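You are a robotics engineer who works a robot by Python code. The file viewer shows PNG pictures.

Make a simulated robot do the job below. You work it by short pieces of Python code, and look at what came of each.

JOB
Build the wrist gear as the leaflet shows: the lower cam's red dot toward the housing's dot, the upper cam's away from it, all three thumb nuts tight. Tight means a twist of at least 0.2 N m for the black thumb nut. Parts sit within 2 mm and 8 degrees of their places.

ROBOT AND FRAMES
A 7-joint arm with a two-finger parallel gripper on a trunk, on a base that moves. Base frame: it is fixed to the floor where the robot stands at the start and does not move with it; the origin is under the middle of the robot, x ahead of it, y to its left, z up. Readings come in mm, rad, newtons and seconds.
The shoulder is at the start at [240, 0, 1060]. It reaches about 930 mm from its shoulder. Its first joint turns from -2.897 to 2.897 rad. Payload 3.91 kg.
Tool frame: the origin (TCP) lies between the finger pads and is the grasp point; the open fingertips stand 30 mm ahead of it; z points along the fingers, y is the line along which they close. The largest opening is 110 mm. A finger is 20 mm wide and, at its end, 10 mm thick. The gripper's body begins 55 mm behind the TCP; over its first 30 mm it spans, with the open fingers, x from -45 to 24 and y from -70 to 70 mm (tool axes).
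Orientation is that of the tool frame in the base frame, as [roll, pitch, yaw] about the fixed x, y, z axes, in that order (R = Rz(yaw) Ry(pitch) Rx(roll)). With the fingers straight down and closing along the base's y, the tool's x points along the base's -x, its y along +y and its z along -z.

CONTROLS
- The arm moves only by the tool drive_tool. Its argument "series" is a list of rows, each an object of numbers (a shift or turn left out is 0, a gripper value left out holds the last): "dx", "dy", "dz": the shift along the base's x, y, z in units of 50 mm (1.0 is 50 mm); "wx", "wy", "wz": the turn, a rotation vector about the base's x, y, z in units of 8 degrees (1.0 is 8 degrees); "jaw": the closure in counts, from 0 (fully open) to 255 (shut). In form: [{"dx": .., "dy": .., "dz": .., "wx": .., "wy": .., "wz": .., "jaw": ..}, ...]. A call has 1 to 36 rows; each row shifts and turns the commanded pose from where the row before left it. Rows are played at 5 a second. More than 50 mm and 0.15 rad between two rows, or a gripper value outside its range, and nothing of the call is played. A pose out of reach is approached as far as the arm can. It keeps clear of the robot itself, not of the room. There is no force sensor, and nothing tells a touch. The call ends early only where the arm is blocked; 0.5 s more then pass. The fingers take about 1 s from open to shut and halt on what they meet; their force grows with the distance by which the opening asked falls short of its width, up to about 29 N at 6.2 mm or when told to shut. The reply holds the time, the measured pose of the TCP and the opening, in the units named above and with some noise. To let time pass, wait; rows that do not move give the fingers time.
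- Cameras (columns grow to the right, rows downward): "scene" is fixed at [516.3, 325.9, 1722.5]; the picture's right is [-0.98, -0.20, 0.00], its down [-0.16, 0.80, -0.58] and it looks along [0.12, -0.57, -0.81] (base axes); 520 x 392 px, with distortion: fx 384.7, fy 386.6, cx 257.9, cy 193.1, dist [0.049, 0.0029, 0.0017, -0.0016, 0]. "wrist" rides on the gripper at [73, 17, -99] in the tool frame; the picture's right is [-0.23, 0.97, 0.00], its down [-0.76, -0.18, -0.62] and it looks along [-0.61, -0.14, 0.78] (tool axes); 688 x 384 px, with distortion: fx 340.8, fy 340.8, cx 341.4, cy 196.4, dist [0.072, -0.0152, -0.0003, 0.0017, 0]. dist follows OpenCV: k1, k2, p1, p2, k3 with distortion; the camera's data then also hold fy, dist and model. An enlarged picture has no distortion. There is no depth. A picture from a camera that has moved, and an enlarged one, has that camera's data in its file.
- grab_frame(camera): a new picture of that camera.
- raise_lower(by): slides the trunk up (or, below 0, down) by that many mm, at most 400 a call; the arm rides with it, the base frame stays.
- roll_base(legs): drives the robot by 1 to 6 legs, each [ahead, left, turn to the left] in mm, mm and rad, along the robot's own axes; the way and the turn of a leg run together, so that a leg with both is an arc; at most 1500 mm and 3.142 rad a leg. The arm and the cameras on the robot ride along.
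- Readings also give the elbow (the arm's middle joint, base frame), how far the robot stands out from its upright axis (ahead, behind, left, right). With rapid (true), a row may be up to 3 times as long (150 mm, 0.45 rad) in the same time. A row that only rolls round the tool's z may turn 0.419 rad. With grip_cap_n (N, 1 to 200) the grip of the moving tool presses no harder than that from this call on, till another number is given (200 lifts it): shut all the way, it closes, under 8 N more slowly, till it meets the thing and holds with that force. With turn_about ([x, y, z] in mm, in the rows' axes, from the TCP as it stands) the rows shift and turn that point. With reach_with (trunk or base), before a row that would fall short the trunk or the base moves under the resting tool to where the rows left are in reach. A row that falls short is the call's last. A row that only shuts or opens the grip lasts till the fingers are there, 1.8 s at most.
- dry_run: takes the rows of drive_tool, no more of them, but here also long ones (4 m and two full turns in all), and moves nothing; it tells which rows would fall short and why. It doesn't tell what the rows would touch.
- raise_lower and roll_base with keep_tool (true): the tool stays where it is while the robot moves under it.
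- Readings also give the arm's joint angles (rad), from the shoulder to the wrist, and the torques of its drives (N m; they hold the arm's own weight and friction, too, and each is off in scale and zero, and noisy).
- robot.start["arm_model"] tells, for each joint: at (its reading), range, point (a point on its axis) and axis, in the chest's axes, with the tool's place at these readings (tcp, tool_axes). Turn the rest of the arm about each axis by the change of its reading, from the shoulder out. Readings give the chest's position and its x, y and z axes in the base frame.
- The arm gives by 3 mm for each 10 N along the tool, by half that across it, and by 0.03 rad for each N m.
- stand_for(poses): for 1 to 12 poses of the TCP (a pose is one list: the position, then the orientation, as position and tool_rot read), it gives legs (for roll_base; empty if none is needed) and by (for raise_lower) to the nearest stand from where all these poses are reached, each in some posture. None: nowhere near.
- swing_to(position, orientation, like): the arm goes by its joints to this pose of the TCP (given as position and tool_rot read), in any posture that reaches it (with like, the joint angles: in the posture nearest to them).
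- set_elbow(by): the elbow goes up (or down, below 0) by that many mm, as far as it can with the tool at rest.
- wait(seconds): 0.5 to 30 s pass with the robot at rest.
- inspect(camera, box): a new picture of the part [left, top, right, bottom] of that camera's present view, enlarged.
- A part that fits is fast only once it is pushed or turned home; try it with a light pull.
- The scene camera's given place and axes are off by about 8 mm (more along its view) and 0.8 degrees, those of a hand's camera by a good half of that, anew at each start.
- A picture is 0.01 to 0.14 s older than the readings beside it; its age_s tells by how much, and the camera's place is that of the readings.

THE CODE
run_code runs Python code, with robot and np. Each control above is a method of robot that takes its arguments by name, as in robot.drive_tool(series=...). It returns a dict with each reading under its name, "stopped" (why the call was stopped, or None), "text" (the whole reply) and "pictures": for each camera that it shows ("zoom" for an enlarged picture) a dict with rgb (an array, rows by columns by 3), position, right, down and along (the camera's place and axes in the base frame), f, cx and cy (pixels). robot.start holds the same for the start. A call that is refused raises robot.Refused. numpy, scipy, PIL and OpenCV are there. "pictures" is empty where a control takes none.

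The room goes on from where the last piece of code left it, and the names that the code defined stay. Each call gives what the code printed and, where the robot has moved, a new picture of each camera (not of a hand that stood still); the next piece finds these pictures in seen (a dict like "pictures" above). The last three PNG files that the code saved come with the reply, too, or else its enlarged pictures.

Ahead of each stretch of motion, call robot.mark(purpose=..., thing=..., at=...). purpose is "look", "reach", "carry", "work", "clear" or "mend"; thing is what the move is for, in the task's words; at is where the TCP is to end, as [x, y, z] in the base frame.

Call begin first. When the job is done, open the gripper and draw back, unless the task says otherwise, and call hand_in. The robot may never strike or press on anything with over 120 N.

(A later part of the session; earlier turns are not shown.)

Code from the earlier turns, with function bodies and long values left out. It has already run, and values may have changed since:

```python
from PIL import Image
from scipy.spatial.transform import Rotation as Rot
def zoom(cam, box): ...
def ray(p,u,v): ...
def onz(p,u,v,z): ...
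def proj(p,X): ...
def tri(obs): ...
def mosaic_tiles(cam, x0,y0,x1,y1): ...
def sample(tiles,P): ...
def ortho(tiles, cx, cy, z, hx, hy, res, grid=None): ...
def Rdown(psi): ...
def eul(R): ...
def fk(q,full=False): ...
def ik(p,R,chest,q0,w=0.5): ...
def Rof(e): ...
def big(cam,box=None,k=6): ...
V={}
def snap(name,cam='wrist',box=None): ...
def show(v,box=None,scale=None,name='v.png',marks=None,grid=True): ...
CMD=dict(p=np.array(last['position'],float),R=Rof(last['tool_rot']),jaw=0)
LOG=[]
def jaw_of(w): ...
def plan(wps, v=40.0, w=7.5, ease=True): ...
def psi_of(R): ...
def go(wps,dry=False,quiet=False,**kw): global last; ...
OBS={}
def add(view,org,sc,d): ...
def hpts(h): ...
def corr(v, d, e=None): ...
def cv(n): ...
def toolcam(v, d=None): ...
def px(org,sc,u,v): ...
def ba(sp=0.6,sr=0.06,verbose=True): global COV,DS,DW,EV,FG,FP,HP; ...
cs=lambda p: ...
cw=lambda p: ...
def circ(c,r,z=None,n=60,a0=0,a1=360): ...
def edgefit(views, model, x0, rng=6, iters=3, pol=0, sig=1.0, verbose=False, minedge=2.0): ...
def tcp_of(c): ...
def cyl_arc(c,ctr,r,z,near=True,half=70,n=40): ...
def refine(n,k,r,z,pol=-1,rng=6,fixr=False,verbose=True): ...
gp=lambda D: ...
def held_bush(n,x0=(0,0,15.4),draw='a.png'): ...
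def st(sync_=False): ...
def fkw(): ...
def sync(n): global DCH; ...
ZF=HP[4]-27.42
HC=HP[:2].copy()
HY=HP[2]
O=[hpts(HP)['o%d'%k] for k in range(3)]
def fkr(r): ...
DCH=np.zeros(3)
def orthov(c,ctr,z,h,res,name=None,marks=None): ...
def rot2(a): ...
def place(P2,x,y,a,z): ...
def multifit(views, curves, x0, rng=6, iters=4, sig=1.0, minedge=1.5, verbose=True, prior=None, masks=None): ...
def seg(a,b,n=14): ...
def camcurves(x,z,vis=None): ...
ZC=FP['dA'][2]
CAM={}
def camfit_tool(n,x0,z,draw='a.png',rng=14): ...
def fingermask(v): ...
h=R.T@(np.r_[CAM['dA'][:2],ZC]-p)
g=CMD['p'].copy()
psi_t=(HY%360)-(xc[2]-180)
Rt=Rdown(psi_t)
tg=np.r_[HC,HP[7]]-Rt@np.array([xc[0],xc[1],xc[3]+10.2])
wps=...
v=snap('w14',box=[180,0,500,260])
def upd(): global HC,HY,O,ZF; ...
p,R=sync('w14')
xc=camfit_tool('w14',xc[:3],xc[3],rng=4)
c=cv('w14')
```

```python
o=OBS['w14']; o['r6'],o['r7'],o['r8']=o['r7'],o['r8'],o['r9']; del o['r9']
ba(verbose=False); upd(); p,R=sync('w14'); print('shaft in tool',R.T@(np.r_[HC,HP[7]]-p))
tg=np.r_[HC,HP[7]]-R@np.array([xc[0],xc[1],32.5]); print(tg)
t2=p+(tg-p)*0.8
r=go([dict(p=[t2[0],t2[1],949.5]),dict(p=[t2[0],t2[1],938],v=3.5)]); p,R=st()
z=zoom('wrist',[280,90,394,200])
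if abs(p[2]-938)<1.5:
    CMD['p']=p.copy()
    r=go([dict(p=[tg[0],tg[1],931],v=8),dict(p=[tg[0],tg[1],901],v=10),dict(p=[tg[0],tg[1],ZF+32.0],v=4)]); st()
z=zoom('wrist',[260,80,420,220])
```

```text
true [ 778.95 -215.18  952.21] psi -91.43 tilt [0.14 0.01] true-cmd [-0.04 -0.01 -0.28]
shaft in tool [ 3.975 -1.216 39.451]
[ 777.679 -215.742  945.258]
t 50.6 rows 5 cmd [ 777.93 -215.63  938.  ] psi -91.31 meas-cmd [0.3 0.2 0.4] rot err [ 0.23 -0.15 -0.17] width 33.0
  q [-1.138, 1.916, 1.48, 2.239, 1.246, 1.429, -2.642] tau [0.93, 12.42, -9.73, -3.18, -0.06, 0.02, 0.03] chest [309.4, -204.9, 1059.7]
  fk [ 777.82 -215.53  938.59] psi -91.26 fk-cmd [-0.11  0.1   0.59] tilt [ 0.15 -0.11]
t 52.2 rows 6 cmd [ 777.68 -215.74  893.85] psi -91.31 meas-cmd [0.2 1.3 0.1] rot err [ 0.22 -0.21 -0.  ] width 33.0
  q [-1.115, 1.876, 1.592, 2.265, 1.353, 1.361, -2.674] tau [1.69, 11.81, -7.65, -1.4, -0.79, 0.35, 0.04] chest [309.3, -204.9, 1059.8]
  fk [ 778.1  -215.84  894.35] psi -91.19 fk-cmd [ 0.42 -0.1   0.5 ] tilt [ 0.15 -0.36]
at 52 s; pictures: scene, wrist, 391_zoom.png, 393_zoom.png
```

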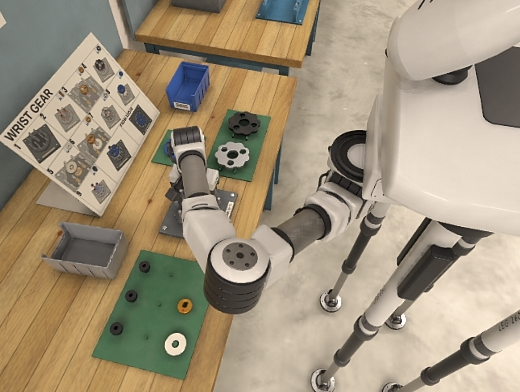

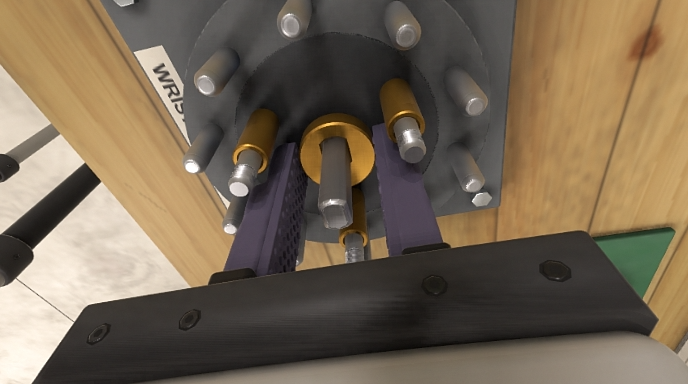

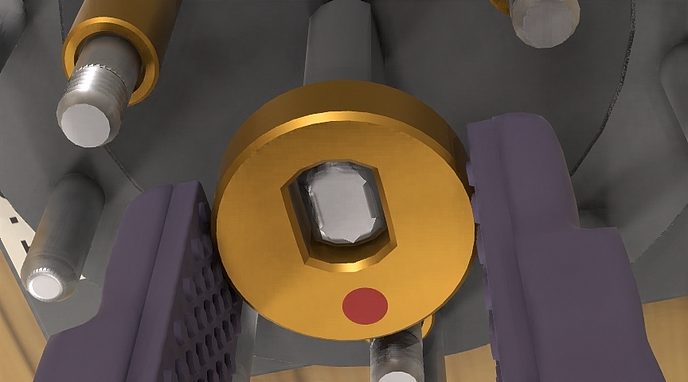

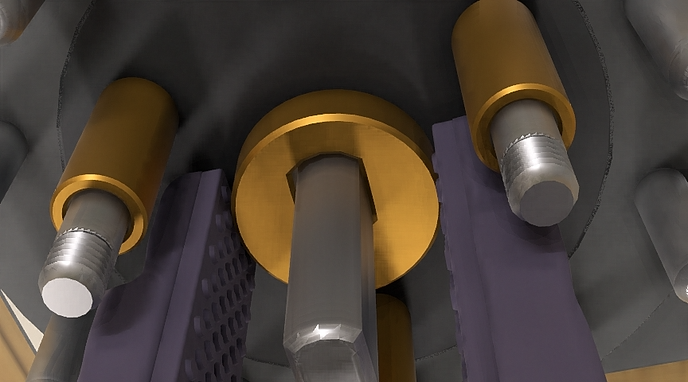

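```python
ZD=847.0
c0=cv('s0'); c1=cv('w1')
ims=[orthov(c,ctr,ZD,62,.17) for ctr in ([735,-565],[738,-422]) for c in (c0,c1)]
Image.fromarray(np.vstack([np.hstack(ims[:2]),np.hstack(ims[2:])])).save('a.png')
```

```text
at 52 s; pictures: a.png
```

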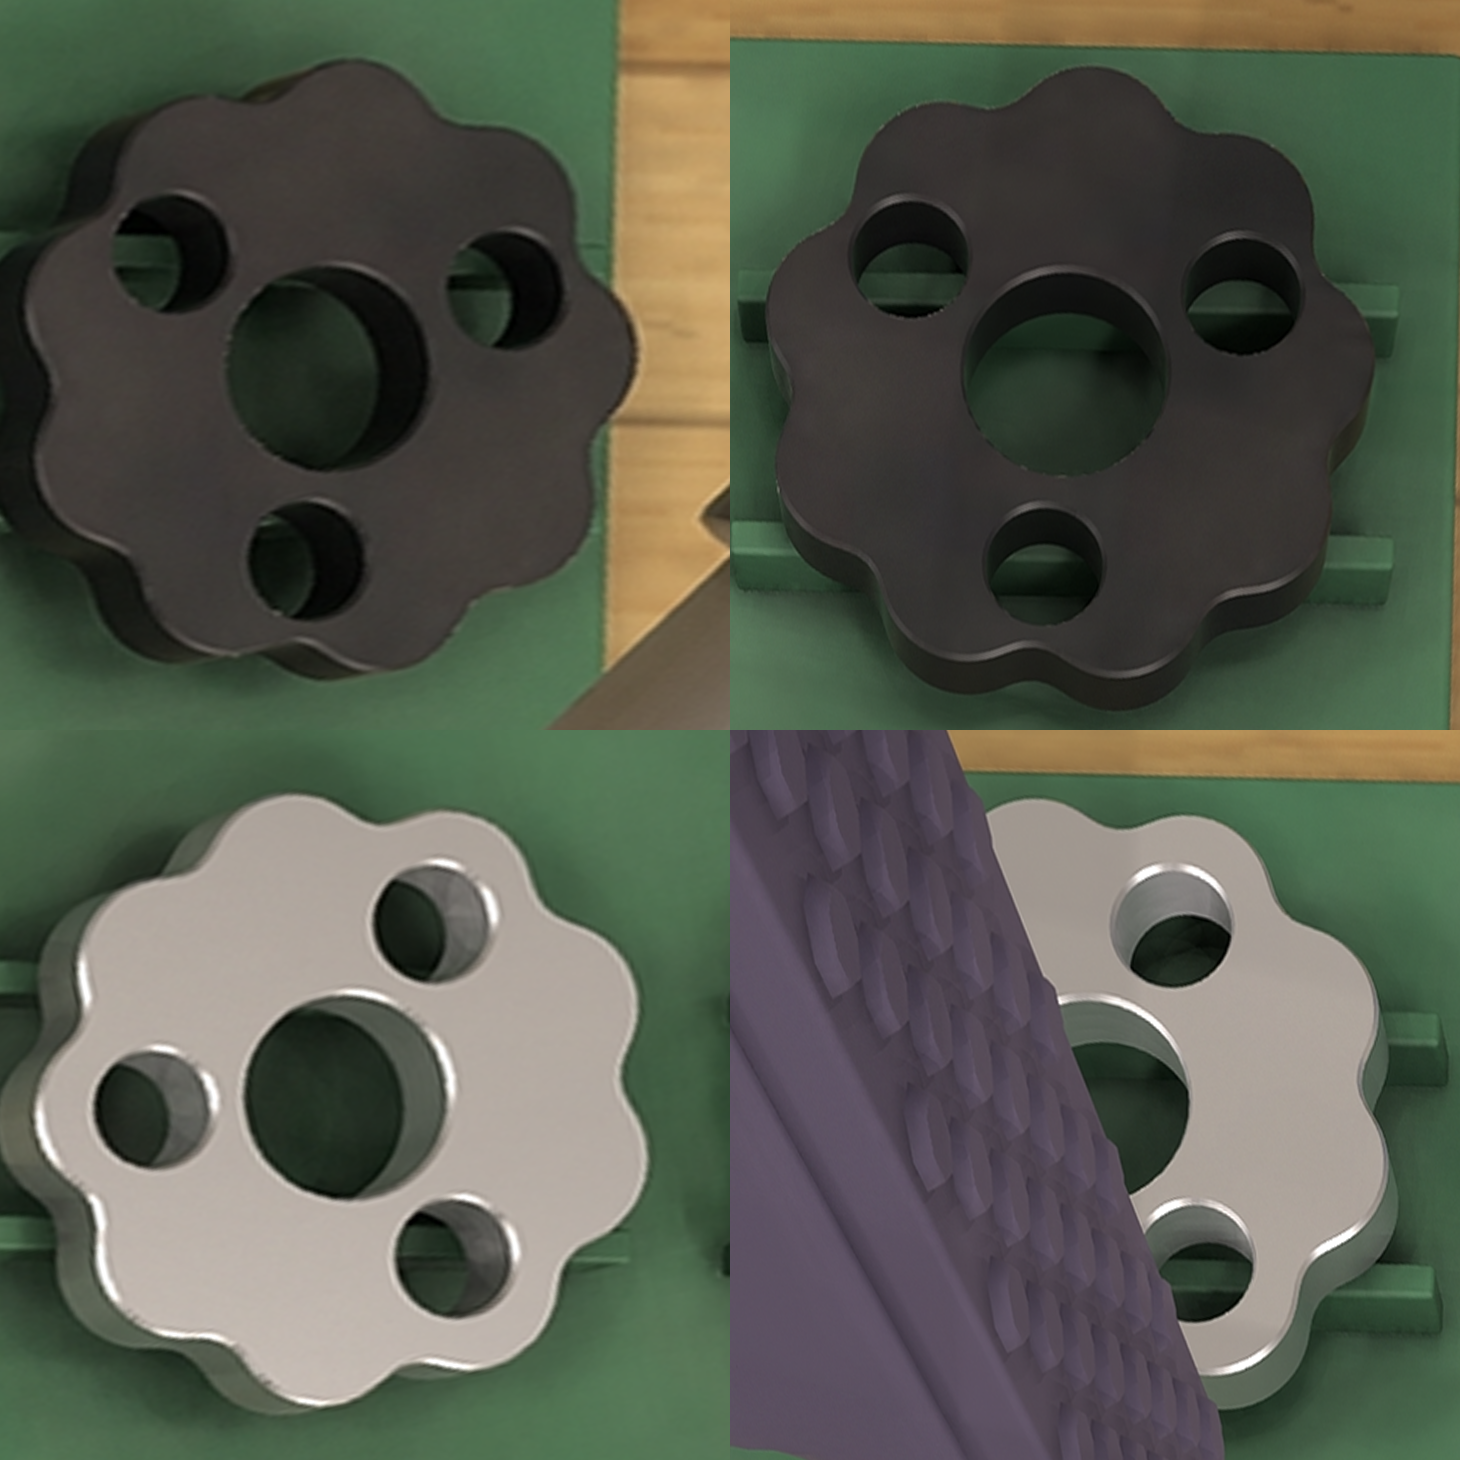

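```python
def cyc(off,n=180,silver=False):
    t=np.linspace(0,2*np.pi,n,endpoint=False); s=1 if silver else -1
    P=np.c_[55*np.cos(t)+s*3*np.cos(10*t),55*np.sin(t)+s*3*np.sin(10*t)]
    T=np.c_[-55*np.sin(t)-s*30*np.sin(10*t),55*np.cos(t)+s*30*np.cos(10*t)]; T/=np.linalg.norm(T,axis=1)[:,None]
    N=np.c_[T[:,1],-T[:,0]]
    return P-off*N,N
def disccurves(x,cam,silver,geo,ch=0.8):
    # x: cx,cy,yaw(of a hole),z(top); silhouettes of the top edge, seen from cam
    X,Y,a,z=x[:4]; off,rc,rh=geo; C=[]
    def runs(P2,N2,pol,zz):
        P=place(P2,X,Y,a,zz); Q=place(P2+N2,X,Y,a,zz)
        d=cam[:2]-P[:,:2]; d/=np.linalg.norm(d,axis=1)[:,None]
        return P,Q,((Q-P)[:,:2]*d).sum(1)
    P2,N2=cyc(off,270,silver); C.append(runs(P2,N2,0,z-ch))
    for c,r in [((0,0),rc)]+[((33*np.cos(k*2*np.pi/3),33*np.sin(k*2*np.pi/3)),rh) for k in range(3)]:
        t=np.linspace(0,2*np.pi,60,endpoint=False); N=np.c_[np.cos(t),np.sin(t)]
        C.append(runs(np.array(c)+r*N,-N,0,z-ch))
    return C
def idxruns(m):
    m=np.asarray(m); n=len(m)
    if m.all(): return [np.arange(n)]
    s=int(np.argmin(m)); idx=(np.arange(n)+s)%n; out=[]; cur=[]
    for i in idx:
        if m[i]: cur.append(i)
        else:
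            if len(cur)>=4: out.append(np.array(cur))
            cur=[]
    if len(cur)>=4: out.append(np.array(cur))
    return out
def discfit(views,x0,silver,geo=None,rng=8,zsd=3.,masks=None,T=None,pol=0):
    G0=[4.9,17.4,10.0] if geo is None else geo
    sel=[[idxruns(c[2]<-0.35) for c in disccurves(x0,v['position'],silver,G0)] for v in views]
    def cur(x,i):
        g=x[4:7] if geo is None else geo
        return [(c[0][ix],c[1][ix],pol) for c,rs in zip(disccurves(x,views[i]['position'],silver,g),sel[i]) for ix in rs]
    x=multifit(views,cur,list(x0[:4])+(G0 if geo is None else []),rng=rng,iters=5,prior=lambda x:np.array([(x[3]-x0[3])/zsd]),masks=masks)
    return x,cur
xb,curb=discfit([c0,c1],[735+62-371*.17,-565+62-334*.17,53.8,847],False,masks=[None,fingermask(V['w1'])])
xs,curs=discfit([c0,c1,cv('w2')],[738+62-367*.17,-422+62-349*.17,93,847],True,masks=[None,fingermask(V['w1']),None])
u=proj(c1,xb[[0,1,3]]); show(V['w1'],[u[0]-230,u[1]-200,u[0]+230,u[1]+200],name='a.png',scale=2.5,marks=[proj(c1,c[0]) for c in curb(xb,1)])
u=proj(c0,xs[[0,1,3]]); show(V['s0'],[u[0]-130,u[1]-110,u[0]+130,u[1]+110],name='b.png',scale=4,marks=[proj(c0,c[0]) for c in curs(xs,0)])
P2,_=cyc(xb[4],3600)
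for a in range(70,111,5):
    Q=P2@rot2(-a).T
    for sh in (-3,0,3):
        m=np.abs(Q[:,1]-sh)<10; A=Q[m]; print(a,sh,'w %.1f'%(A[:,0].max()-A[:,0].min()),'contacts',A[A[:,0].argmax(),1].round(1),A[A[:,0].argmin(),1].round(1),end=' | ')
    print()
```

```text
fit [ 734.61 -560.06   53.66  846.67    5.48   17.61   10.22] n 391 med px 0.25
fit [ 737.88 -420.1    93.7   847.08    5.87   17.92   10.54] n 348 med px 0.25
a.png origin 2035 918 scale 2.5
b.png origin 891 272 scale 4
70 -3 w 103.9 contacts -6.5 -6.5 | 70 0 w 103.9 contacts -6.5 -6.5 | 70 3 w 103.9 contacts -6.5 -6.5 | 
75 -3 w 103.6 contacts -9.8 -3.3 | 75 0 w 103.6 contacts -9.8 -3.3 | 75 3 w 103.3 contacts -6.9 -3.3 | 
80 -3 w 102.8 contacts -12.9 -0.0 | 80 0 w 102.5 contacts -10.0 -0.0 | 80 3 w 102.8 contacts 12.9 -0.0 | 
85 -3 w 103.3 contacts 6.9 3.3 | 85 0 w 103.6 contacts 9.8 3.3 | 85 3 w 103.6 contacts 9.8 3.3 | 
90 -3 w 103.9 contacts 6.5 6.5 | 90 0 w 103.9 contacts 6.5 6.5 | 90 3 w 103.9 contacts 6.5 6.5 | 
95 -3 w 103.3 contacts 3.3 6.9 | 95 0 w 103.6 contacts 3.3 9.8 | 95 3 w 103.6 contacts 3.3 9.8 | 
100 -3 w 102.8 contacts 0.0 -12.9 | 100 0 w 102.5 contacts 0.0 10.0 | 100 3 w 102.8 contacts 0.0 12.9 | 
105 -3 w 103.6 contacts -3.3 -9.8 | 105 0 w 103.6 contacts -3.3 -9.8 | 105 3 w 103.3 contacts -3.3 -6.9 | 
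110 -3 w 103.9 contacts -6.5 -6.5 | 110 0 w 103.9 contacts -6.5 -6.5 | 110 3 w 103.9 contacts -6.5 -6.5 |
at 52 s; pictures: a.png, b.png
```

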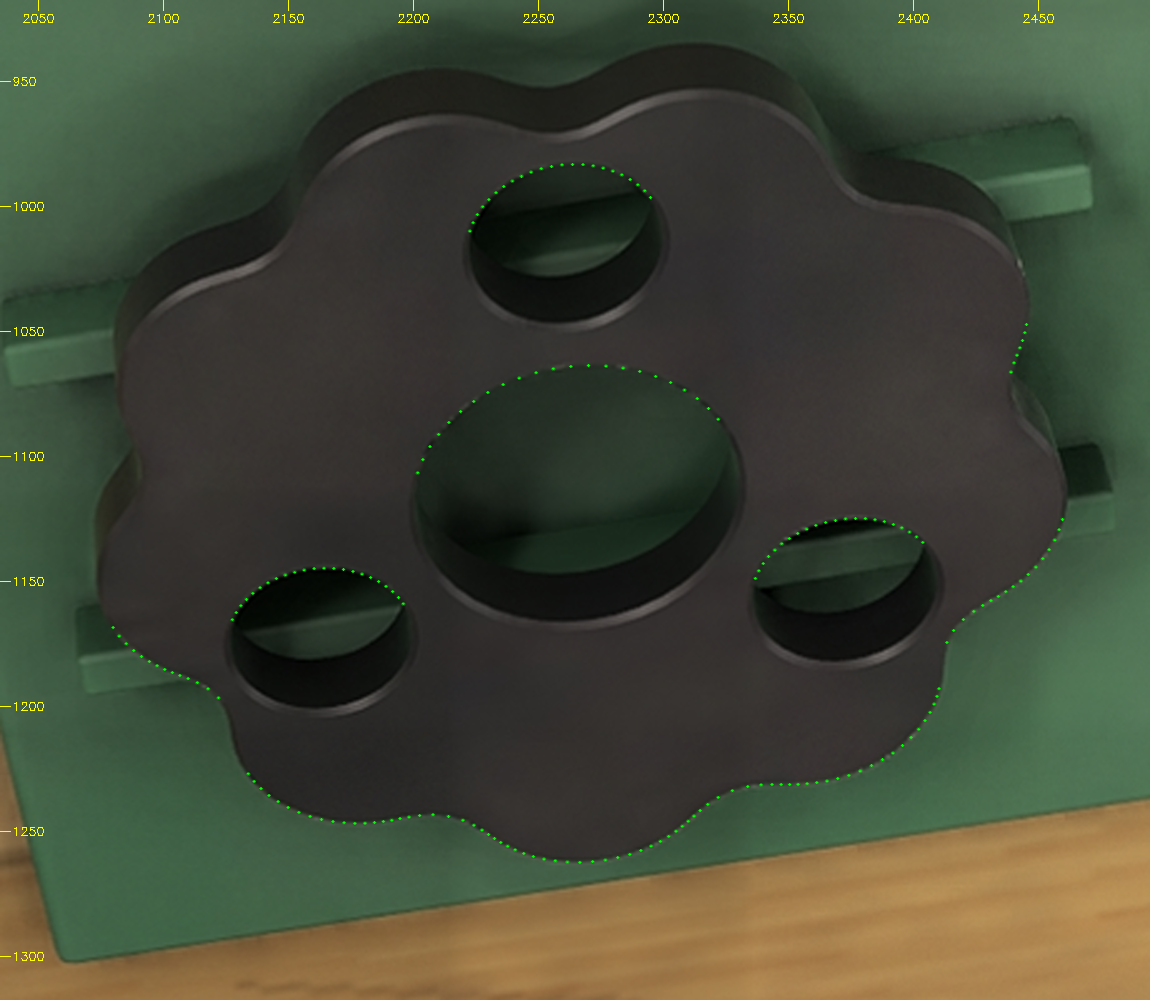

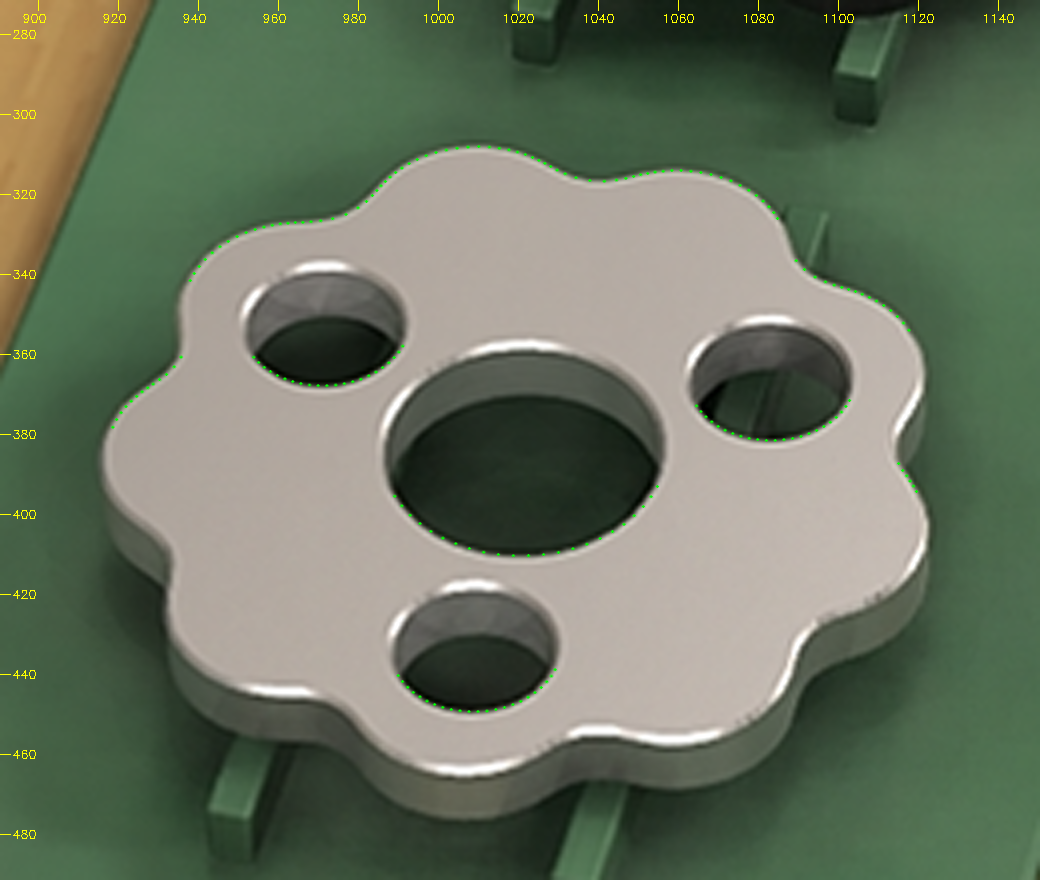

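```python
def u2(a): return np.array([np.cos(np.radians(a)),np.sin(np.radians(a))])
p,R=st(True)
robot.mark(purpose='clear', thing='lower cam', at=[p[0],p[1],956])
r=go([dict(open=43),dict(p=[p[0],p[1],912],v=18),dict(p=[p[0],p[1],956],v=25)],quiet=True)
ah=xb[2]-120; gb=np.r_[xb[:2]-3*u2(ah),868.2]; psi_b=ah+180; print(gb,psi_b)
robot.mark(purpose='reach', thing='black disc', at=gb.tolist())
wps=[dict(p=[768,-300,956],psi=228,open=110,w=8.3),dict(p=[gb[0],gb[1]+10,915],psi=psi_b+8,w=8.3),dict(p=[gb[0],gb[1],900],psi=psi_b,w=8.3),dict(p=[gb[0],gb[1],885],v=8)]
go(wps,dry=True)
r=go(wps); p,R=st()
v=snap('w15',box=[120,0,560,270]); show(v,name='b.png')
s=snap('s2','scene',box=[160,178,245,243]); c=cv('s2')
show(s,name='a.png',scale=2.4,marks=[proj(c,circ(HC+3*u2(HY),16.2,ZF+10.2,40))])
```

```text
fk [ 778.1  -215.84  894.35] psi -91.19 fk-cmd [ 0.42 -0.1   0.5 ] tilt [ 0.15 -0.36]
[ 733.403 -557.309  868.2  ] 113.65560547160989
21 every row is in reach
t 58.8 rows 21 cmd [ 733.4  -557.31  885.  ] psi 113.66 meas-cmd [-2.3 -1.1 -2. ] rot err [-0.22  0.07  0.17] width 110.2
  q [-0.12, 1.686, 1.578, 1.895, 1.464, 1.524, -0.618] tau [0.98, 16.23, -10.79, -1.48, -0.03, -0.04, -0.02] chest [309.3, -204.9, 1059.7]
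  fk [ 731.42 -557.73  883.18] psi 113.89 fk-cmd [-1.98 -0.42 -1.82] tilt [-0.19  0.03]
b.png origin 0 0 scale 0.5771
a.png origin 0 0 scale 2.4
at 59 s; pictures: scene, wrist, b.png, a.png
```

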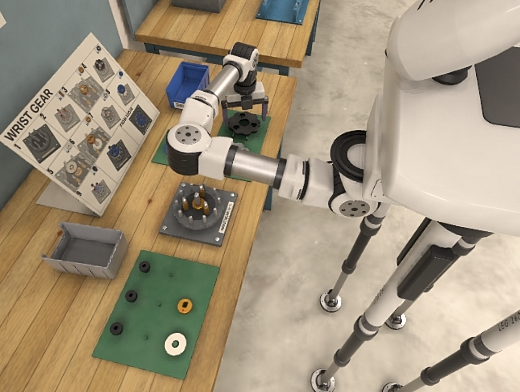

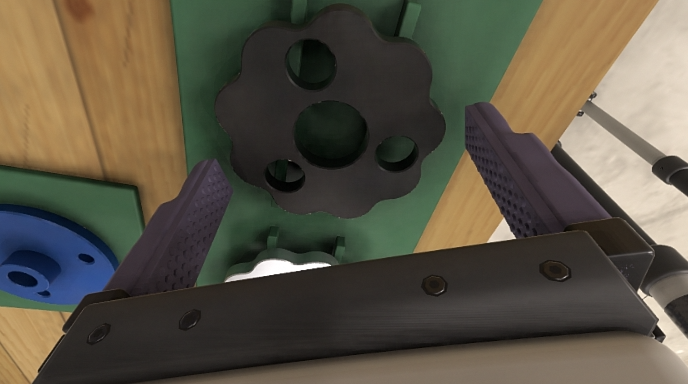

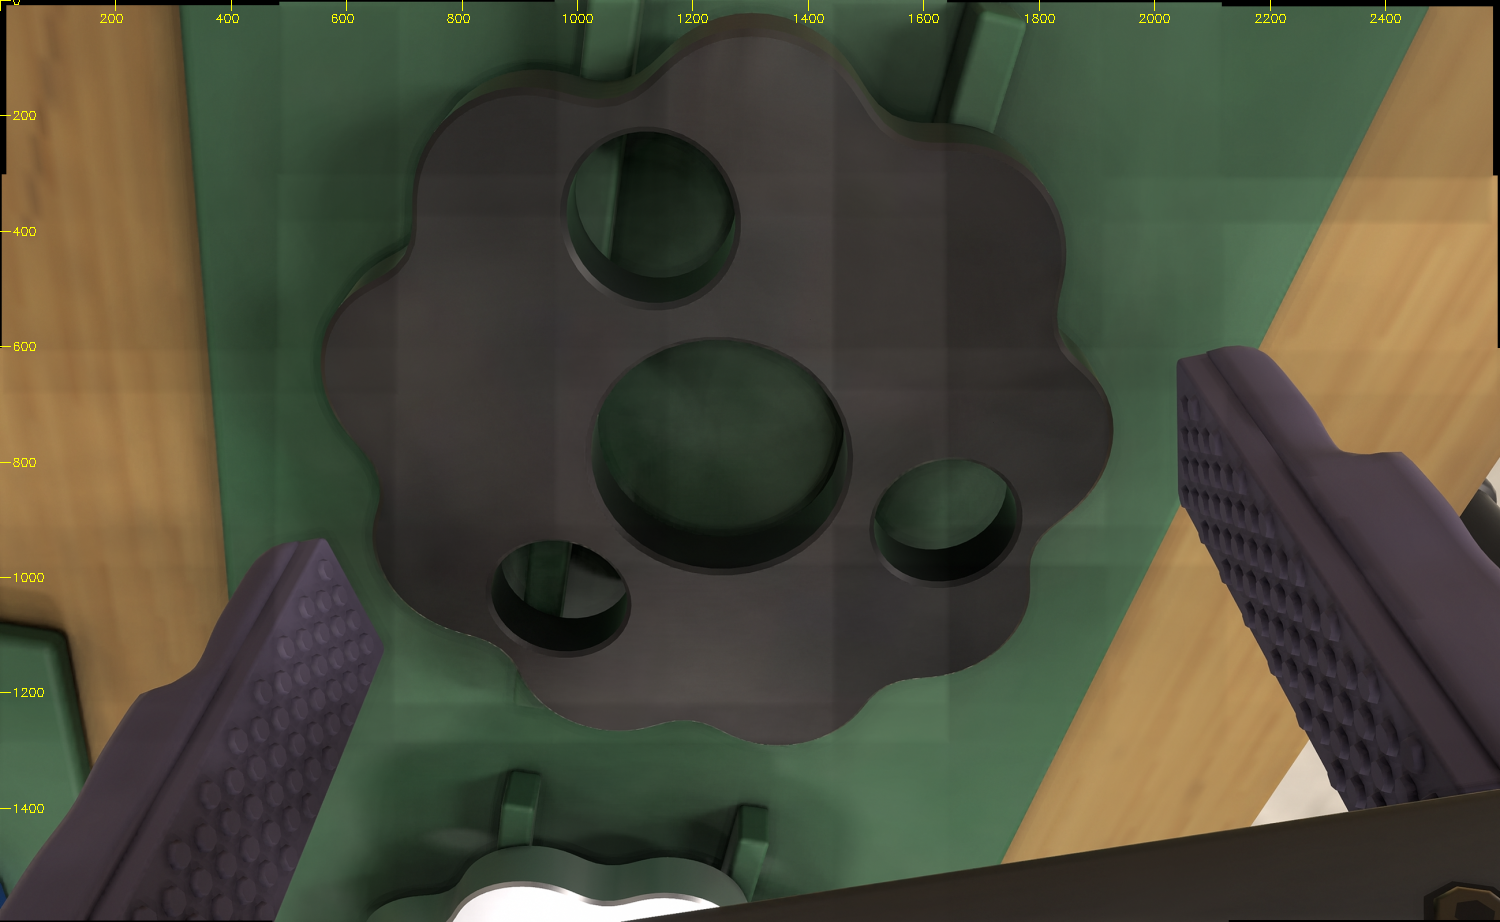

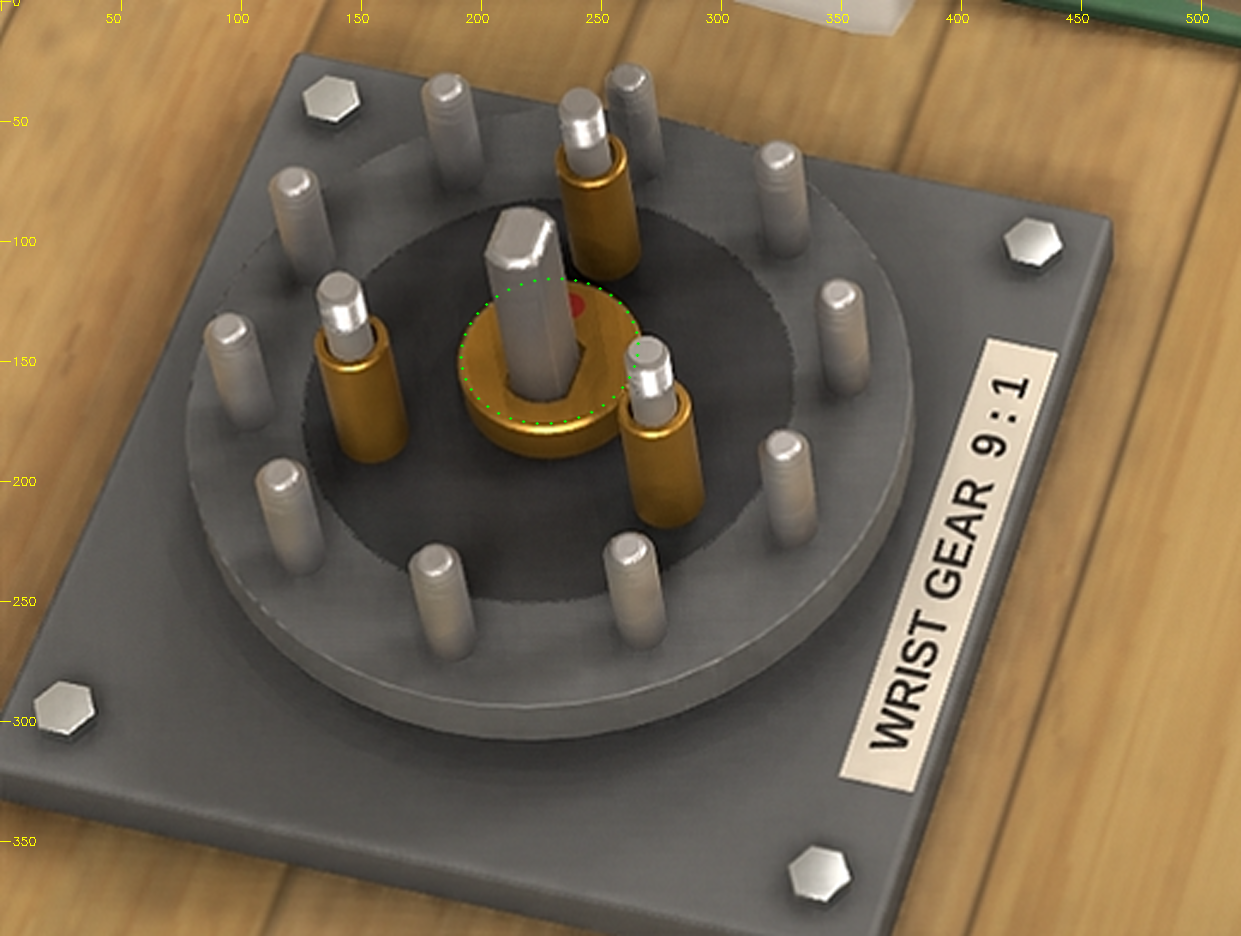

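```python
def fkcam(n,p=None,R=None):
    if p is None: p,R=fkw()
    t=toolcam(V[n]); o=dict(V[n]); o.update(position=p+R@t['position'],right=R@t['right'],down=R@t['down'],along=R@t['along']); return o
p,R=fkw(); c=fkcam('w15')
fm=fingermask(V['w15']); fm[:,700:2000]=0
xb2,cur=discfit([c],xb,False,rng=14,zsd=1.0,masks=[fm])
print('in tool',R.T@(xb2[[0,1,3]]-p),'yaw in tool',xb2[2]-120+180-psi_of(R))
def botcurves(x,cam,silver,geo,th):
    C=disccurves([x[0],x[1],x[2],x[3]-th+1.6],cam,silver,geo)
    return C
sel=[idxruns(cc[2]>0.5) for cc in botcurves(xb2,c['position'],False,xb2[4:7],10)]
cb=lambda y,i:[(cc[0][ix],cc[1][ix],0) for cc,rs in list(zip(botcurves(xb2,c['position'],False,xb2[4:7],y[0]),sel))[1:] for ix in rs]
th=multifit([c],cb,[10.],rng=10)
show(V['w15'],[500,0,2000,1350],name='a.png',marks=[proj(c,cc[0]) for cc in cur(xb2,0)]+[(proj(c,cc[0]),(255,0,0)) for cc in cb(th,0)])
```

```text
fit [ 735.64 -560.95   53.83  846.03    5.11   17.73    9.91] n 219 med px 0.29
in tool [ 4.548 -2.615 37.159] yaw in tool -0.06027047625961757
fit [9.91] n 61 med px 0.26
a.png origin 500 0 scale 0.8148
at 59 s; pictures: a.png
```

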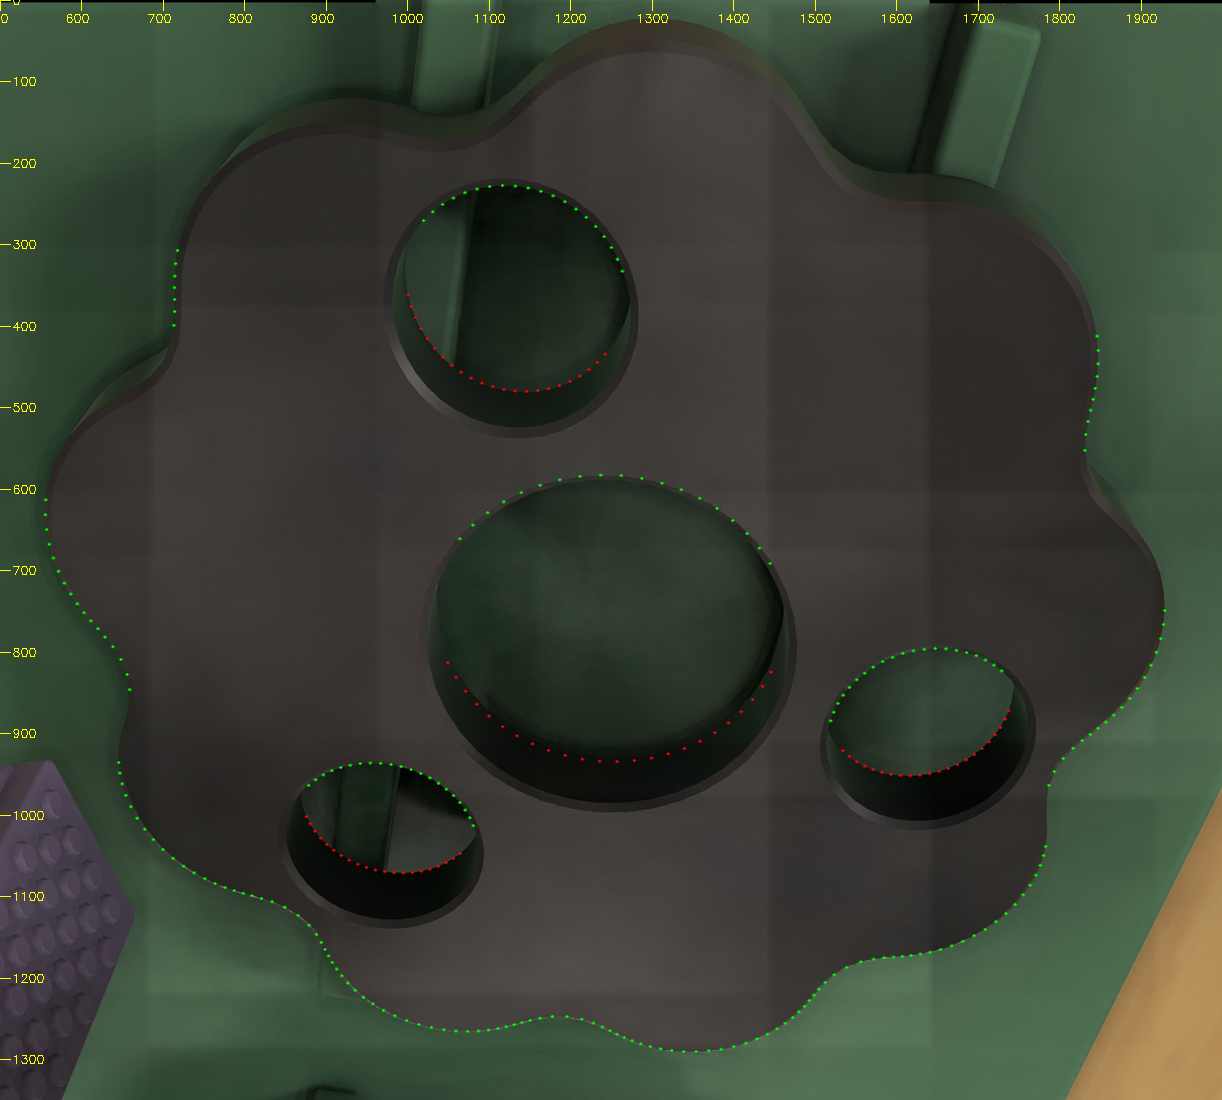

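```python
GEO=[5.1,17.4,9.9]
xb2,cur=discfit([c],xb2,False,geo=GEO,rng=4,zsd=1.0,masks=[fm])
p,R=st(True)
D=xb2[[0,1,3]]
g=D-R@np.array([3,0,21.7]); print(g)
t2=p+(g-p)*.85
r=go([dict(p=[t2[0],t2[1],879.5],n=2)]); p,R=st(True); e=R.T@(D-p); print('disc in tool',e)
assert abs(e[1])<1.5
t2=p+(g-p)*.7
r=go([dict(p=[t2[0],t2[1],g[2]],v=5)]); p,R=st(True); e=R.T@(D-p); print('disc in tool',e)
```

```text
fit [ 735.64 -560.94   53.82  846.  ] n 216 med px 0.31
  fk [ 731.42 -557.73  883.18] psi 113.89 fk-cmd [-1.98 -0.42 -1.82] tilt [-0.19  0.03]
[ 734.431 -558.119  867.689]
t 59.5 rows 2 cmd [ 733.98 -558.06  879.5 ] psi 113.66 meas-cmd [1.4 1.2 0.1] rot err [-0.08  0.19  0.23] width 110.2
  q [-0.124, 1.681, 1.587, 1.888, 1.47, 1.518, -0.609] tau [1.12, 15.48, -10.82, -1.92, 0.0, -0.01, 0.06] chest [309.3, -204.9, 1059.7]
  fk [ 735.62 -556.49  878.59] psi 114.04 fk-cmd [ 1.64  1.57 -0.91] tilt [-0.17  0.09]
disc in tool [ 3.998  1.705 32.601]
Traceback (most recent call last):
  File "code51", line 9, in <module>
    assert abs(e[1])<1.5
           ^^^^^^^^^^^^^
AssertionError
at 60 s; pictures: scene, wrist
```

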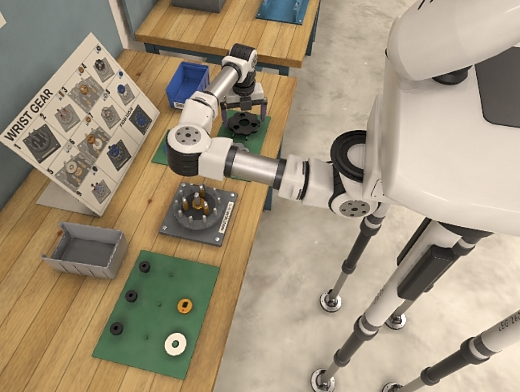

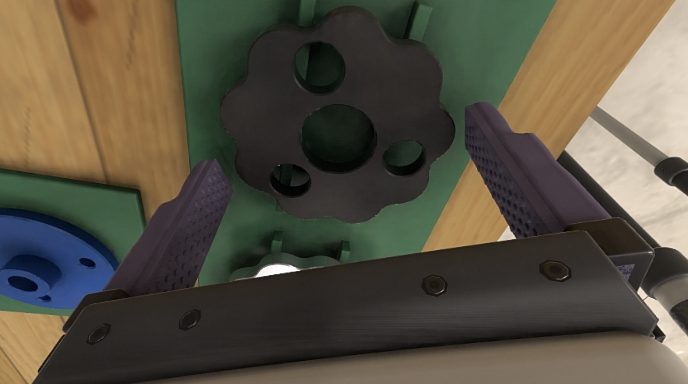

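```python
import inspect as _i
# rebuild the summed command without my re-syncs: true-cmd errors accumulate where I synced
E=[(4,-2.5,.1),(2.7,-3.4,-2.1)]
prev=None
for i,l in enumerate(LOG):
    p,R=fkr(l['r']); print(i,l['r']['clock'],'cmd',l['cmd'].round(1),'fk-cmd',(p-l['cmd']).round(2),'rot',np.degrees(Rot.from_matrix(R@l['Rc'].T).as_rotvec()).round(2),'chestz',l['r']['chest position'][2],'elbow',l['r']['elbow'])
```

```text
0 5.0 cmd [ 720. -290. 1040.] fk-cmd [ 6.25 -1.54 -1.35] rot [0.07 0.05 0.16] chestz 1058.0 elbow [638.4, 52.8, 1174.3]
1 6.7 cmd [ 785. -215.  950.] fk-cmd [ 3.92 -2.2  -3.59] rot [ 0.15 -0.06  0.14] chestz 1058.1 elbow [602.5, 91.5, 1147.9]
2 8.5 cmd [791.6 -21.4 900. ] fk-cmd [1.09 1.7  2.17] rot [-0.03 -0.1  -0.05] chestz 1058.1 elbow [472.1, 150.5, 1099.9]
3 9.7 cmd [792.1 -21.8 872. ] fk-cmd [-1.58 -1.21 -0.59] rot [ 0.02 -0.16  0.08] chestz 1058.1 elbow [471.9, 149.2, 1085.7]
4 10.6 cmd [792.  -21.5 872.6] fk-cmd [ 0.38 -0.46 -1.01] rot [ 0.02 -0.19  0.19] chestz 1058.1 elbow [475.8, 149.7, 1085.9]
5 13.2 cmd [ 776.9 -244.5  961.5] fk-cmd [-1.94  0.5  -2.01] rot [ 0.   -0.14  0.  ] chestz 1058.1 elbow [607.6, 76.6, 1165.8]
6 14.2 cmd [ 776.9 -244.7  947. ] fk-cmd [ 1.19  0.32 -0.84] rot [-0.25 -0.05 -0.  ] chestz 1058.1 elbow [611.6, 78.3, 1158.1]
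7 15.7 cmd [ 776.9 -244.7  908.5] fk-cmd [-0.13 -0.61 -1.72] rot [ 0.09 -0.18  0.08] chestz 1058.2 elbow [617.5, 76.0, 1145.9]
8 17.2 cmd [ 776.7 -245.   958. ] fk-cmd [ 0.77  0.55 -2.32] rot [-0.02 -0.18  0.11] chestz 1058.0 elbow [608.9, 76.4, 1168.1]
9 20.2 cmd [793.5  53.8 872.6] fk-cmd [-0.    1.05 -3.06] rot [-0.1  -0.24  0.26] chestz 1058.1 elbow [444.5, 156.1, 1054.7]
10 21.0 cmd [793.   53.7 870.7] fk-cmd [-0.14 -1.19 -1.19] rot [-0.08 -0.24  0.15] chestz 1058.1 elbow [444.5, 156.1, 1054.7]
11 24.0 cmd [ 806.6 -195.3  958.5] fk-cmd [0.26 0.23 0.33] rot [-0.12 -0.25  0.3 ] chestz 1056.4 elbow [594.4, 96.0, 1123.6]
12 25.3 cmd [ 806.  -195.7  945. ] fk-cmd [1.14 0.29 0.15] rot [-0.09  0.13  0.18] chestz 1056.4 elbow [598.1, 96.2, 1119.4]
13 26.7 cmd [ 806.  -195.7  906.3] fk-cmd [ 0.13  0.23 -0.78] rot [-0.11  0.03  0.26] chestz 1056.5 elbow [598.0, 100.8, 1100.4]
14 28.2 cmd [ 805.9 -195.8  956. ] fk-cmd [ 1.35  1.45 -0.35] rot [-0.06 -0.12  0.21] chestz 1058.6 elbow [595.9, 99.2, 1122.0]
15 32.5 cmd [795.3 128.6 872. ] fk-cmd [-0.56  0.94 -2.64] rot [-0.03 -0.05  0.11] chestz 1058.6 elbow [432.1, 156.0, 1098.1]
16 33.3 cmd [795.7 128.3 870. ] fk-cmd [-0.38  0.09 -0.7 ] rot [-0.05 -0.15  0.11] chestz 1058.6 elbow [432.1, 156.0, 1098.1]
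17 36.7 cmd [ 749.7 -194.1  957.5] fk-cmd [-3.95 -1.45 -0.51] rot [-0.05 -0.16  0.15] chestz 1061.3 elbow [548.6, 108.9, 1175.6]
18 37.5 cmd [ 749.9 -193.8  955. ] fk-cmd [ 1.02  0.36 -0.97] rot [-0.07 -0.09  0.13] chestz 1061.3 elbow [551.9, 106.3, 1173.7]
19 38.5 cmd [ 750.1 -193.7  944. ] fk-cmd [ 0.97 -0.62  0.08] rot [-0.02  0.01  0.21] chestz 1061.4 elbow [555.2, 109.2, 1169.0]
20 40.1 cmd [ 749.9 -193.8  905.1] fk-cmd [ 0.56 -0.25  0.01] rot [-0.02 -0.24  0.1 ] chestz 1061.4 elbow [558.0, 109.4, 1152.9]
21 41.6 cmd [ 750.5 -194.1  954. ] fk-cmd [-1.55  0.47 -1.83] rot [-0.05 -0.33  0.21] chestz 1061.0 elbow [552.1, 111.8, 1169.8]
22 43.7 cmd [749.3 -17.7 864. ] fk-cmd [-0.69 -0.24 -3.76] rot [-0.07  0.23  0.39] chestz 1061.0 elbow [430.9, 153.1, 1107.1]
23 45.0 cmd [748.9 -18.3 858. ] fk-cmd [ 0.3   0.19 -0.84] rot [-0.11  0.2   0.45] chestz 1061.0 elbow [430.9, 154.1, 1108.0]
24 49.1 cmd [ 777.8 -215.6  951.4] fk-cmd [1.13 0.42 0.8 ] rot [ 0.3  -0.04  0.07] chestz 1059.7 elbow [580.7, 86.5, 1187.5]
25 50.6 cmd [ 777.9 -215.6  938. ] fk-cmd [-0.11  0.1   0.59] rot [ 0.15 -0.11  0.05] chestz 1059.7 elbow [583.5, 88.7, 1184.2]
26 52.2 cmd [ 777.7 -215.7  893.8] fk-cmd [ 0.42 -0.1   0.5 ] rot [ 0.15 -0.36  0.11] chestz 1059.8 elbow [589.9, 87.9, 1165.9]
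27 54.1 cmd [ 778.1 -215.8  956. ] fk-cmd [-0.68 -0.18 -1.41] rot [ 0.23 -0.06 -0.04] chestz 1059.7 elbow [579.1, 81.6, 1195.1]
28 58.8 cmd [ 733.4 -557.3  885. ] fk-cmd [-1.98 -0.42 -1.82] rot [-0.19  0.03  0.23] chestz 1059.7 elbow [769.9, -196.8, 1098.6]
29 59.5 cmd [ 734.  -558.1  879.5] fk-cmd [ 1.64  1.57 -0.91] rot [-0.17  0.09  0.39] chestz 1059.7 elbow [768.0, -193.8, 1096.9]
at 60 s; pictures: none, as the robot has not moved
```

```python
ACC=np.array([0.,3.31,0.37]); MEAN=np.array([-0.9,2.1,2.3])
def resync(p):
    global ACC
    ACC=ACC+p-CMD['p']; CMD['p']=p.copy()
def st(sync_=False):
    p,R=fkw(); print('  fk',p.round(2),'psi %.2f'%psi_of(R),'fk-cmd',(p-CMD['p']).round(2),'tilt',np.degrees(Rot.from_matrix(R@Rdown(psi_of(R)).T).as_rotvec())[:2].round(2),'dev',(ACC+p-CMD['p']-MEAN).round(2))
    if sync_: resync(p)
    return p,R
def sync(n=None,c=None):
    global DCH
    p,R=tcp_of(cv(n) if c is None else c); print('true',p.round(2),'psi %.2f'%psi_of(R),'tilt',np.degrees(Rot.from_matrix(R@Rdown(psi_of(R)).T).as_rotvec())[:2].round(2),'true-cmd',(p-CMD['p']).round(2),'true-fk',(p-fkw()[0]).round(2)); resync(p)
    DCH=DCH+p-fkw()[0]; return p,R
def aim(t,rho=0.5):
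    # the command that is expected to end at t
    return np.array(t,float)+(1-rho)*(ACC-MEAN)
t2=aim(g); print(t2)
r=go([dict(p=[t2[0],t2[1],877.5]),dict(p=[t2[0],t2[1],868.0],v=4)]); p,R=st(True); e=R.T@(D-p); print('disc in tool',e)
```

```text
[ 734.881 -557.514  866.724]
t 60.7 rows 4 cmd [ 734.88 -557.51  868.  ] psi 113.66 meas-cmd [ 0.  -1.2  0.2] rot err [-0.14  0.04  0.22] width 110.2
  q [-0.117, 1.669, 1.604, 1.887, 1.489, 1.504, -0.613] tau [0.78, 15.58, -10.72, -1.26, -0.06, 0.01, 0.05] chest [309.4, -204.9, 1059.7]
  fk [ 734.82 -558.97  868.69] psi 113.97 fk-cmd [-0.06 -1.46  0.69] tilt [-0.29 -0.02] dev [ 0.84 -0.25 -1.24]
disc in tool [ 2.015  0.018 22.701]
at 61 s; pictures: scene, wrist
```

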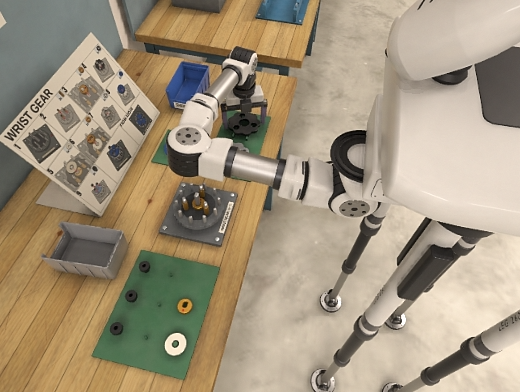

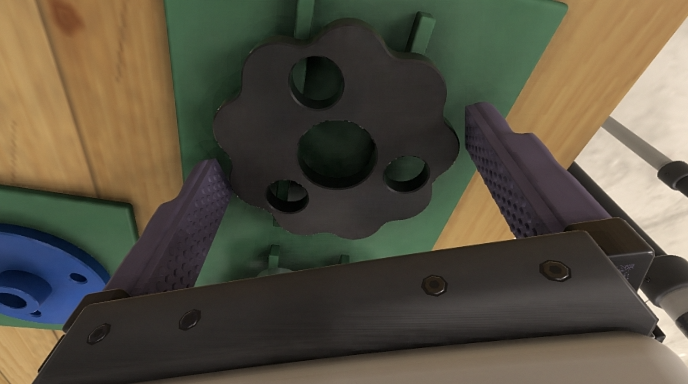

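```python
g2=p+R@np.array([-0.8,0,0.9])
r=go([dict(p=g2),dict(open=0)]); p,R=st(True)
v=snap('w16',box=[200,10,480,250]); c=fkcam('w16')
fm=fingermask(V['w16']); fm[:,250:1500]=0
xd,cur=discfit([c],xb2,False,geo=GEO,rng=8,zsd=1.0,masks=[fm])
dt=R.T@(xd[[0,1,3]]-p); dyaw=xd[2]-120+180-psi_of(R); print('in tool',dt,dyaw)
robot.mark(purpose='carry', thing='black disc', at=[HC[0],HC[1],ZF+32])
g=CMD['p'].copy()
r=go([dict(p=g+[0,0,8],v=8),dict(p=g+[0,0,30],v=22)]); p,R=st()
v=snap('w17',box=[200,10,480,250]); 
Image.fromarray(np.hstack([show(V['w16'],scale=.55,name=None),show(V['w17'],scale=.55,name=None)])).save('a.png')
```

```text
t 61.9 rows 2 cmd [ 734.5  -558.24  867.78] psi 113.66 meas-cmd [-0.1 -0.4  0.5] rot err [-0.14  0.04  0.22] width 103.9
  q [-0.117, 1.669, 1.604, 1.888, 1.489, 1.504, -0.614] tau [1.46, 16.15, -10.83, -1.01, 0.02, -0.09, 0.08] chest [309.4, -204.9, 1059.7]
  fk [ 734.46 -558.92  868.66] psi 113.97 fk-cmd [-0.04 -0.67  0.87] tilt [-0.28 -0.02] dev [ 0.8  -0.92 -0.37]
fit [ 735.29 -561.05   53.84  845.77] n 209 med px 0.48
in tool [ 2.18   0.067 22.895] -0.1266951383496604
t 62.8 rows 2 cmd [ 734.46 -558.92  898.66] psi 113.66 meas-cmd [-1.2 -0.3 -1.3] rot err [-0.08  0.19  0.23] width 103.9
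  q [-0.12, 1.705, 1.555, 1.883, 1.436, 1.539, -0.611] tau [1.58, 17.35, -12.55, -2.43, -0.16, 0.08, 0.06] chest [309.6, -205.1, 1059.6]
  fk [ 733.34 -558.7   897.76] psi 114.06 fk-cmd [-1.11  0.22 -0.9 ] tilt [-0.29  0.19] dev [-0.31 -0.7  -1.27]
at 63 s; pictures: scene, wrist, a.png
```

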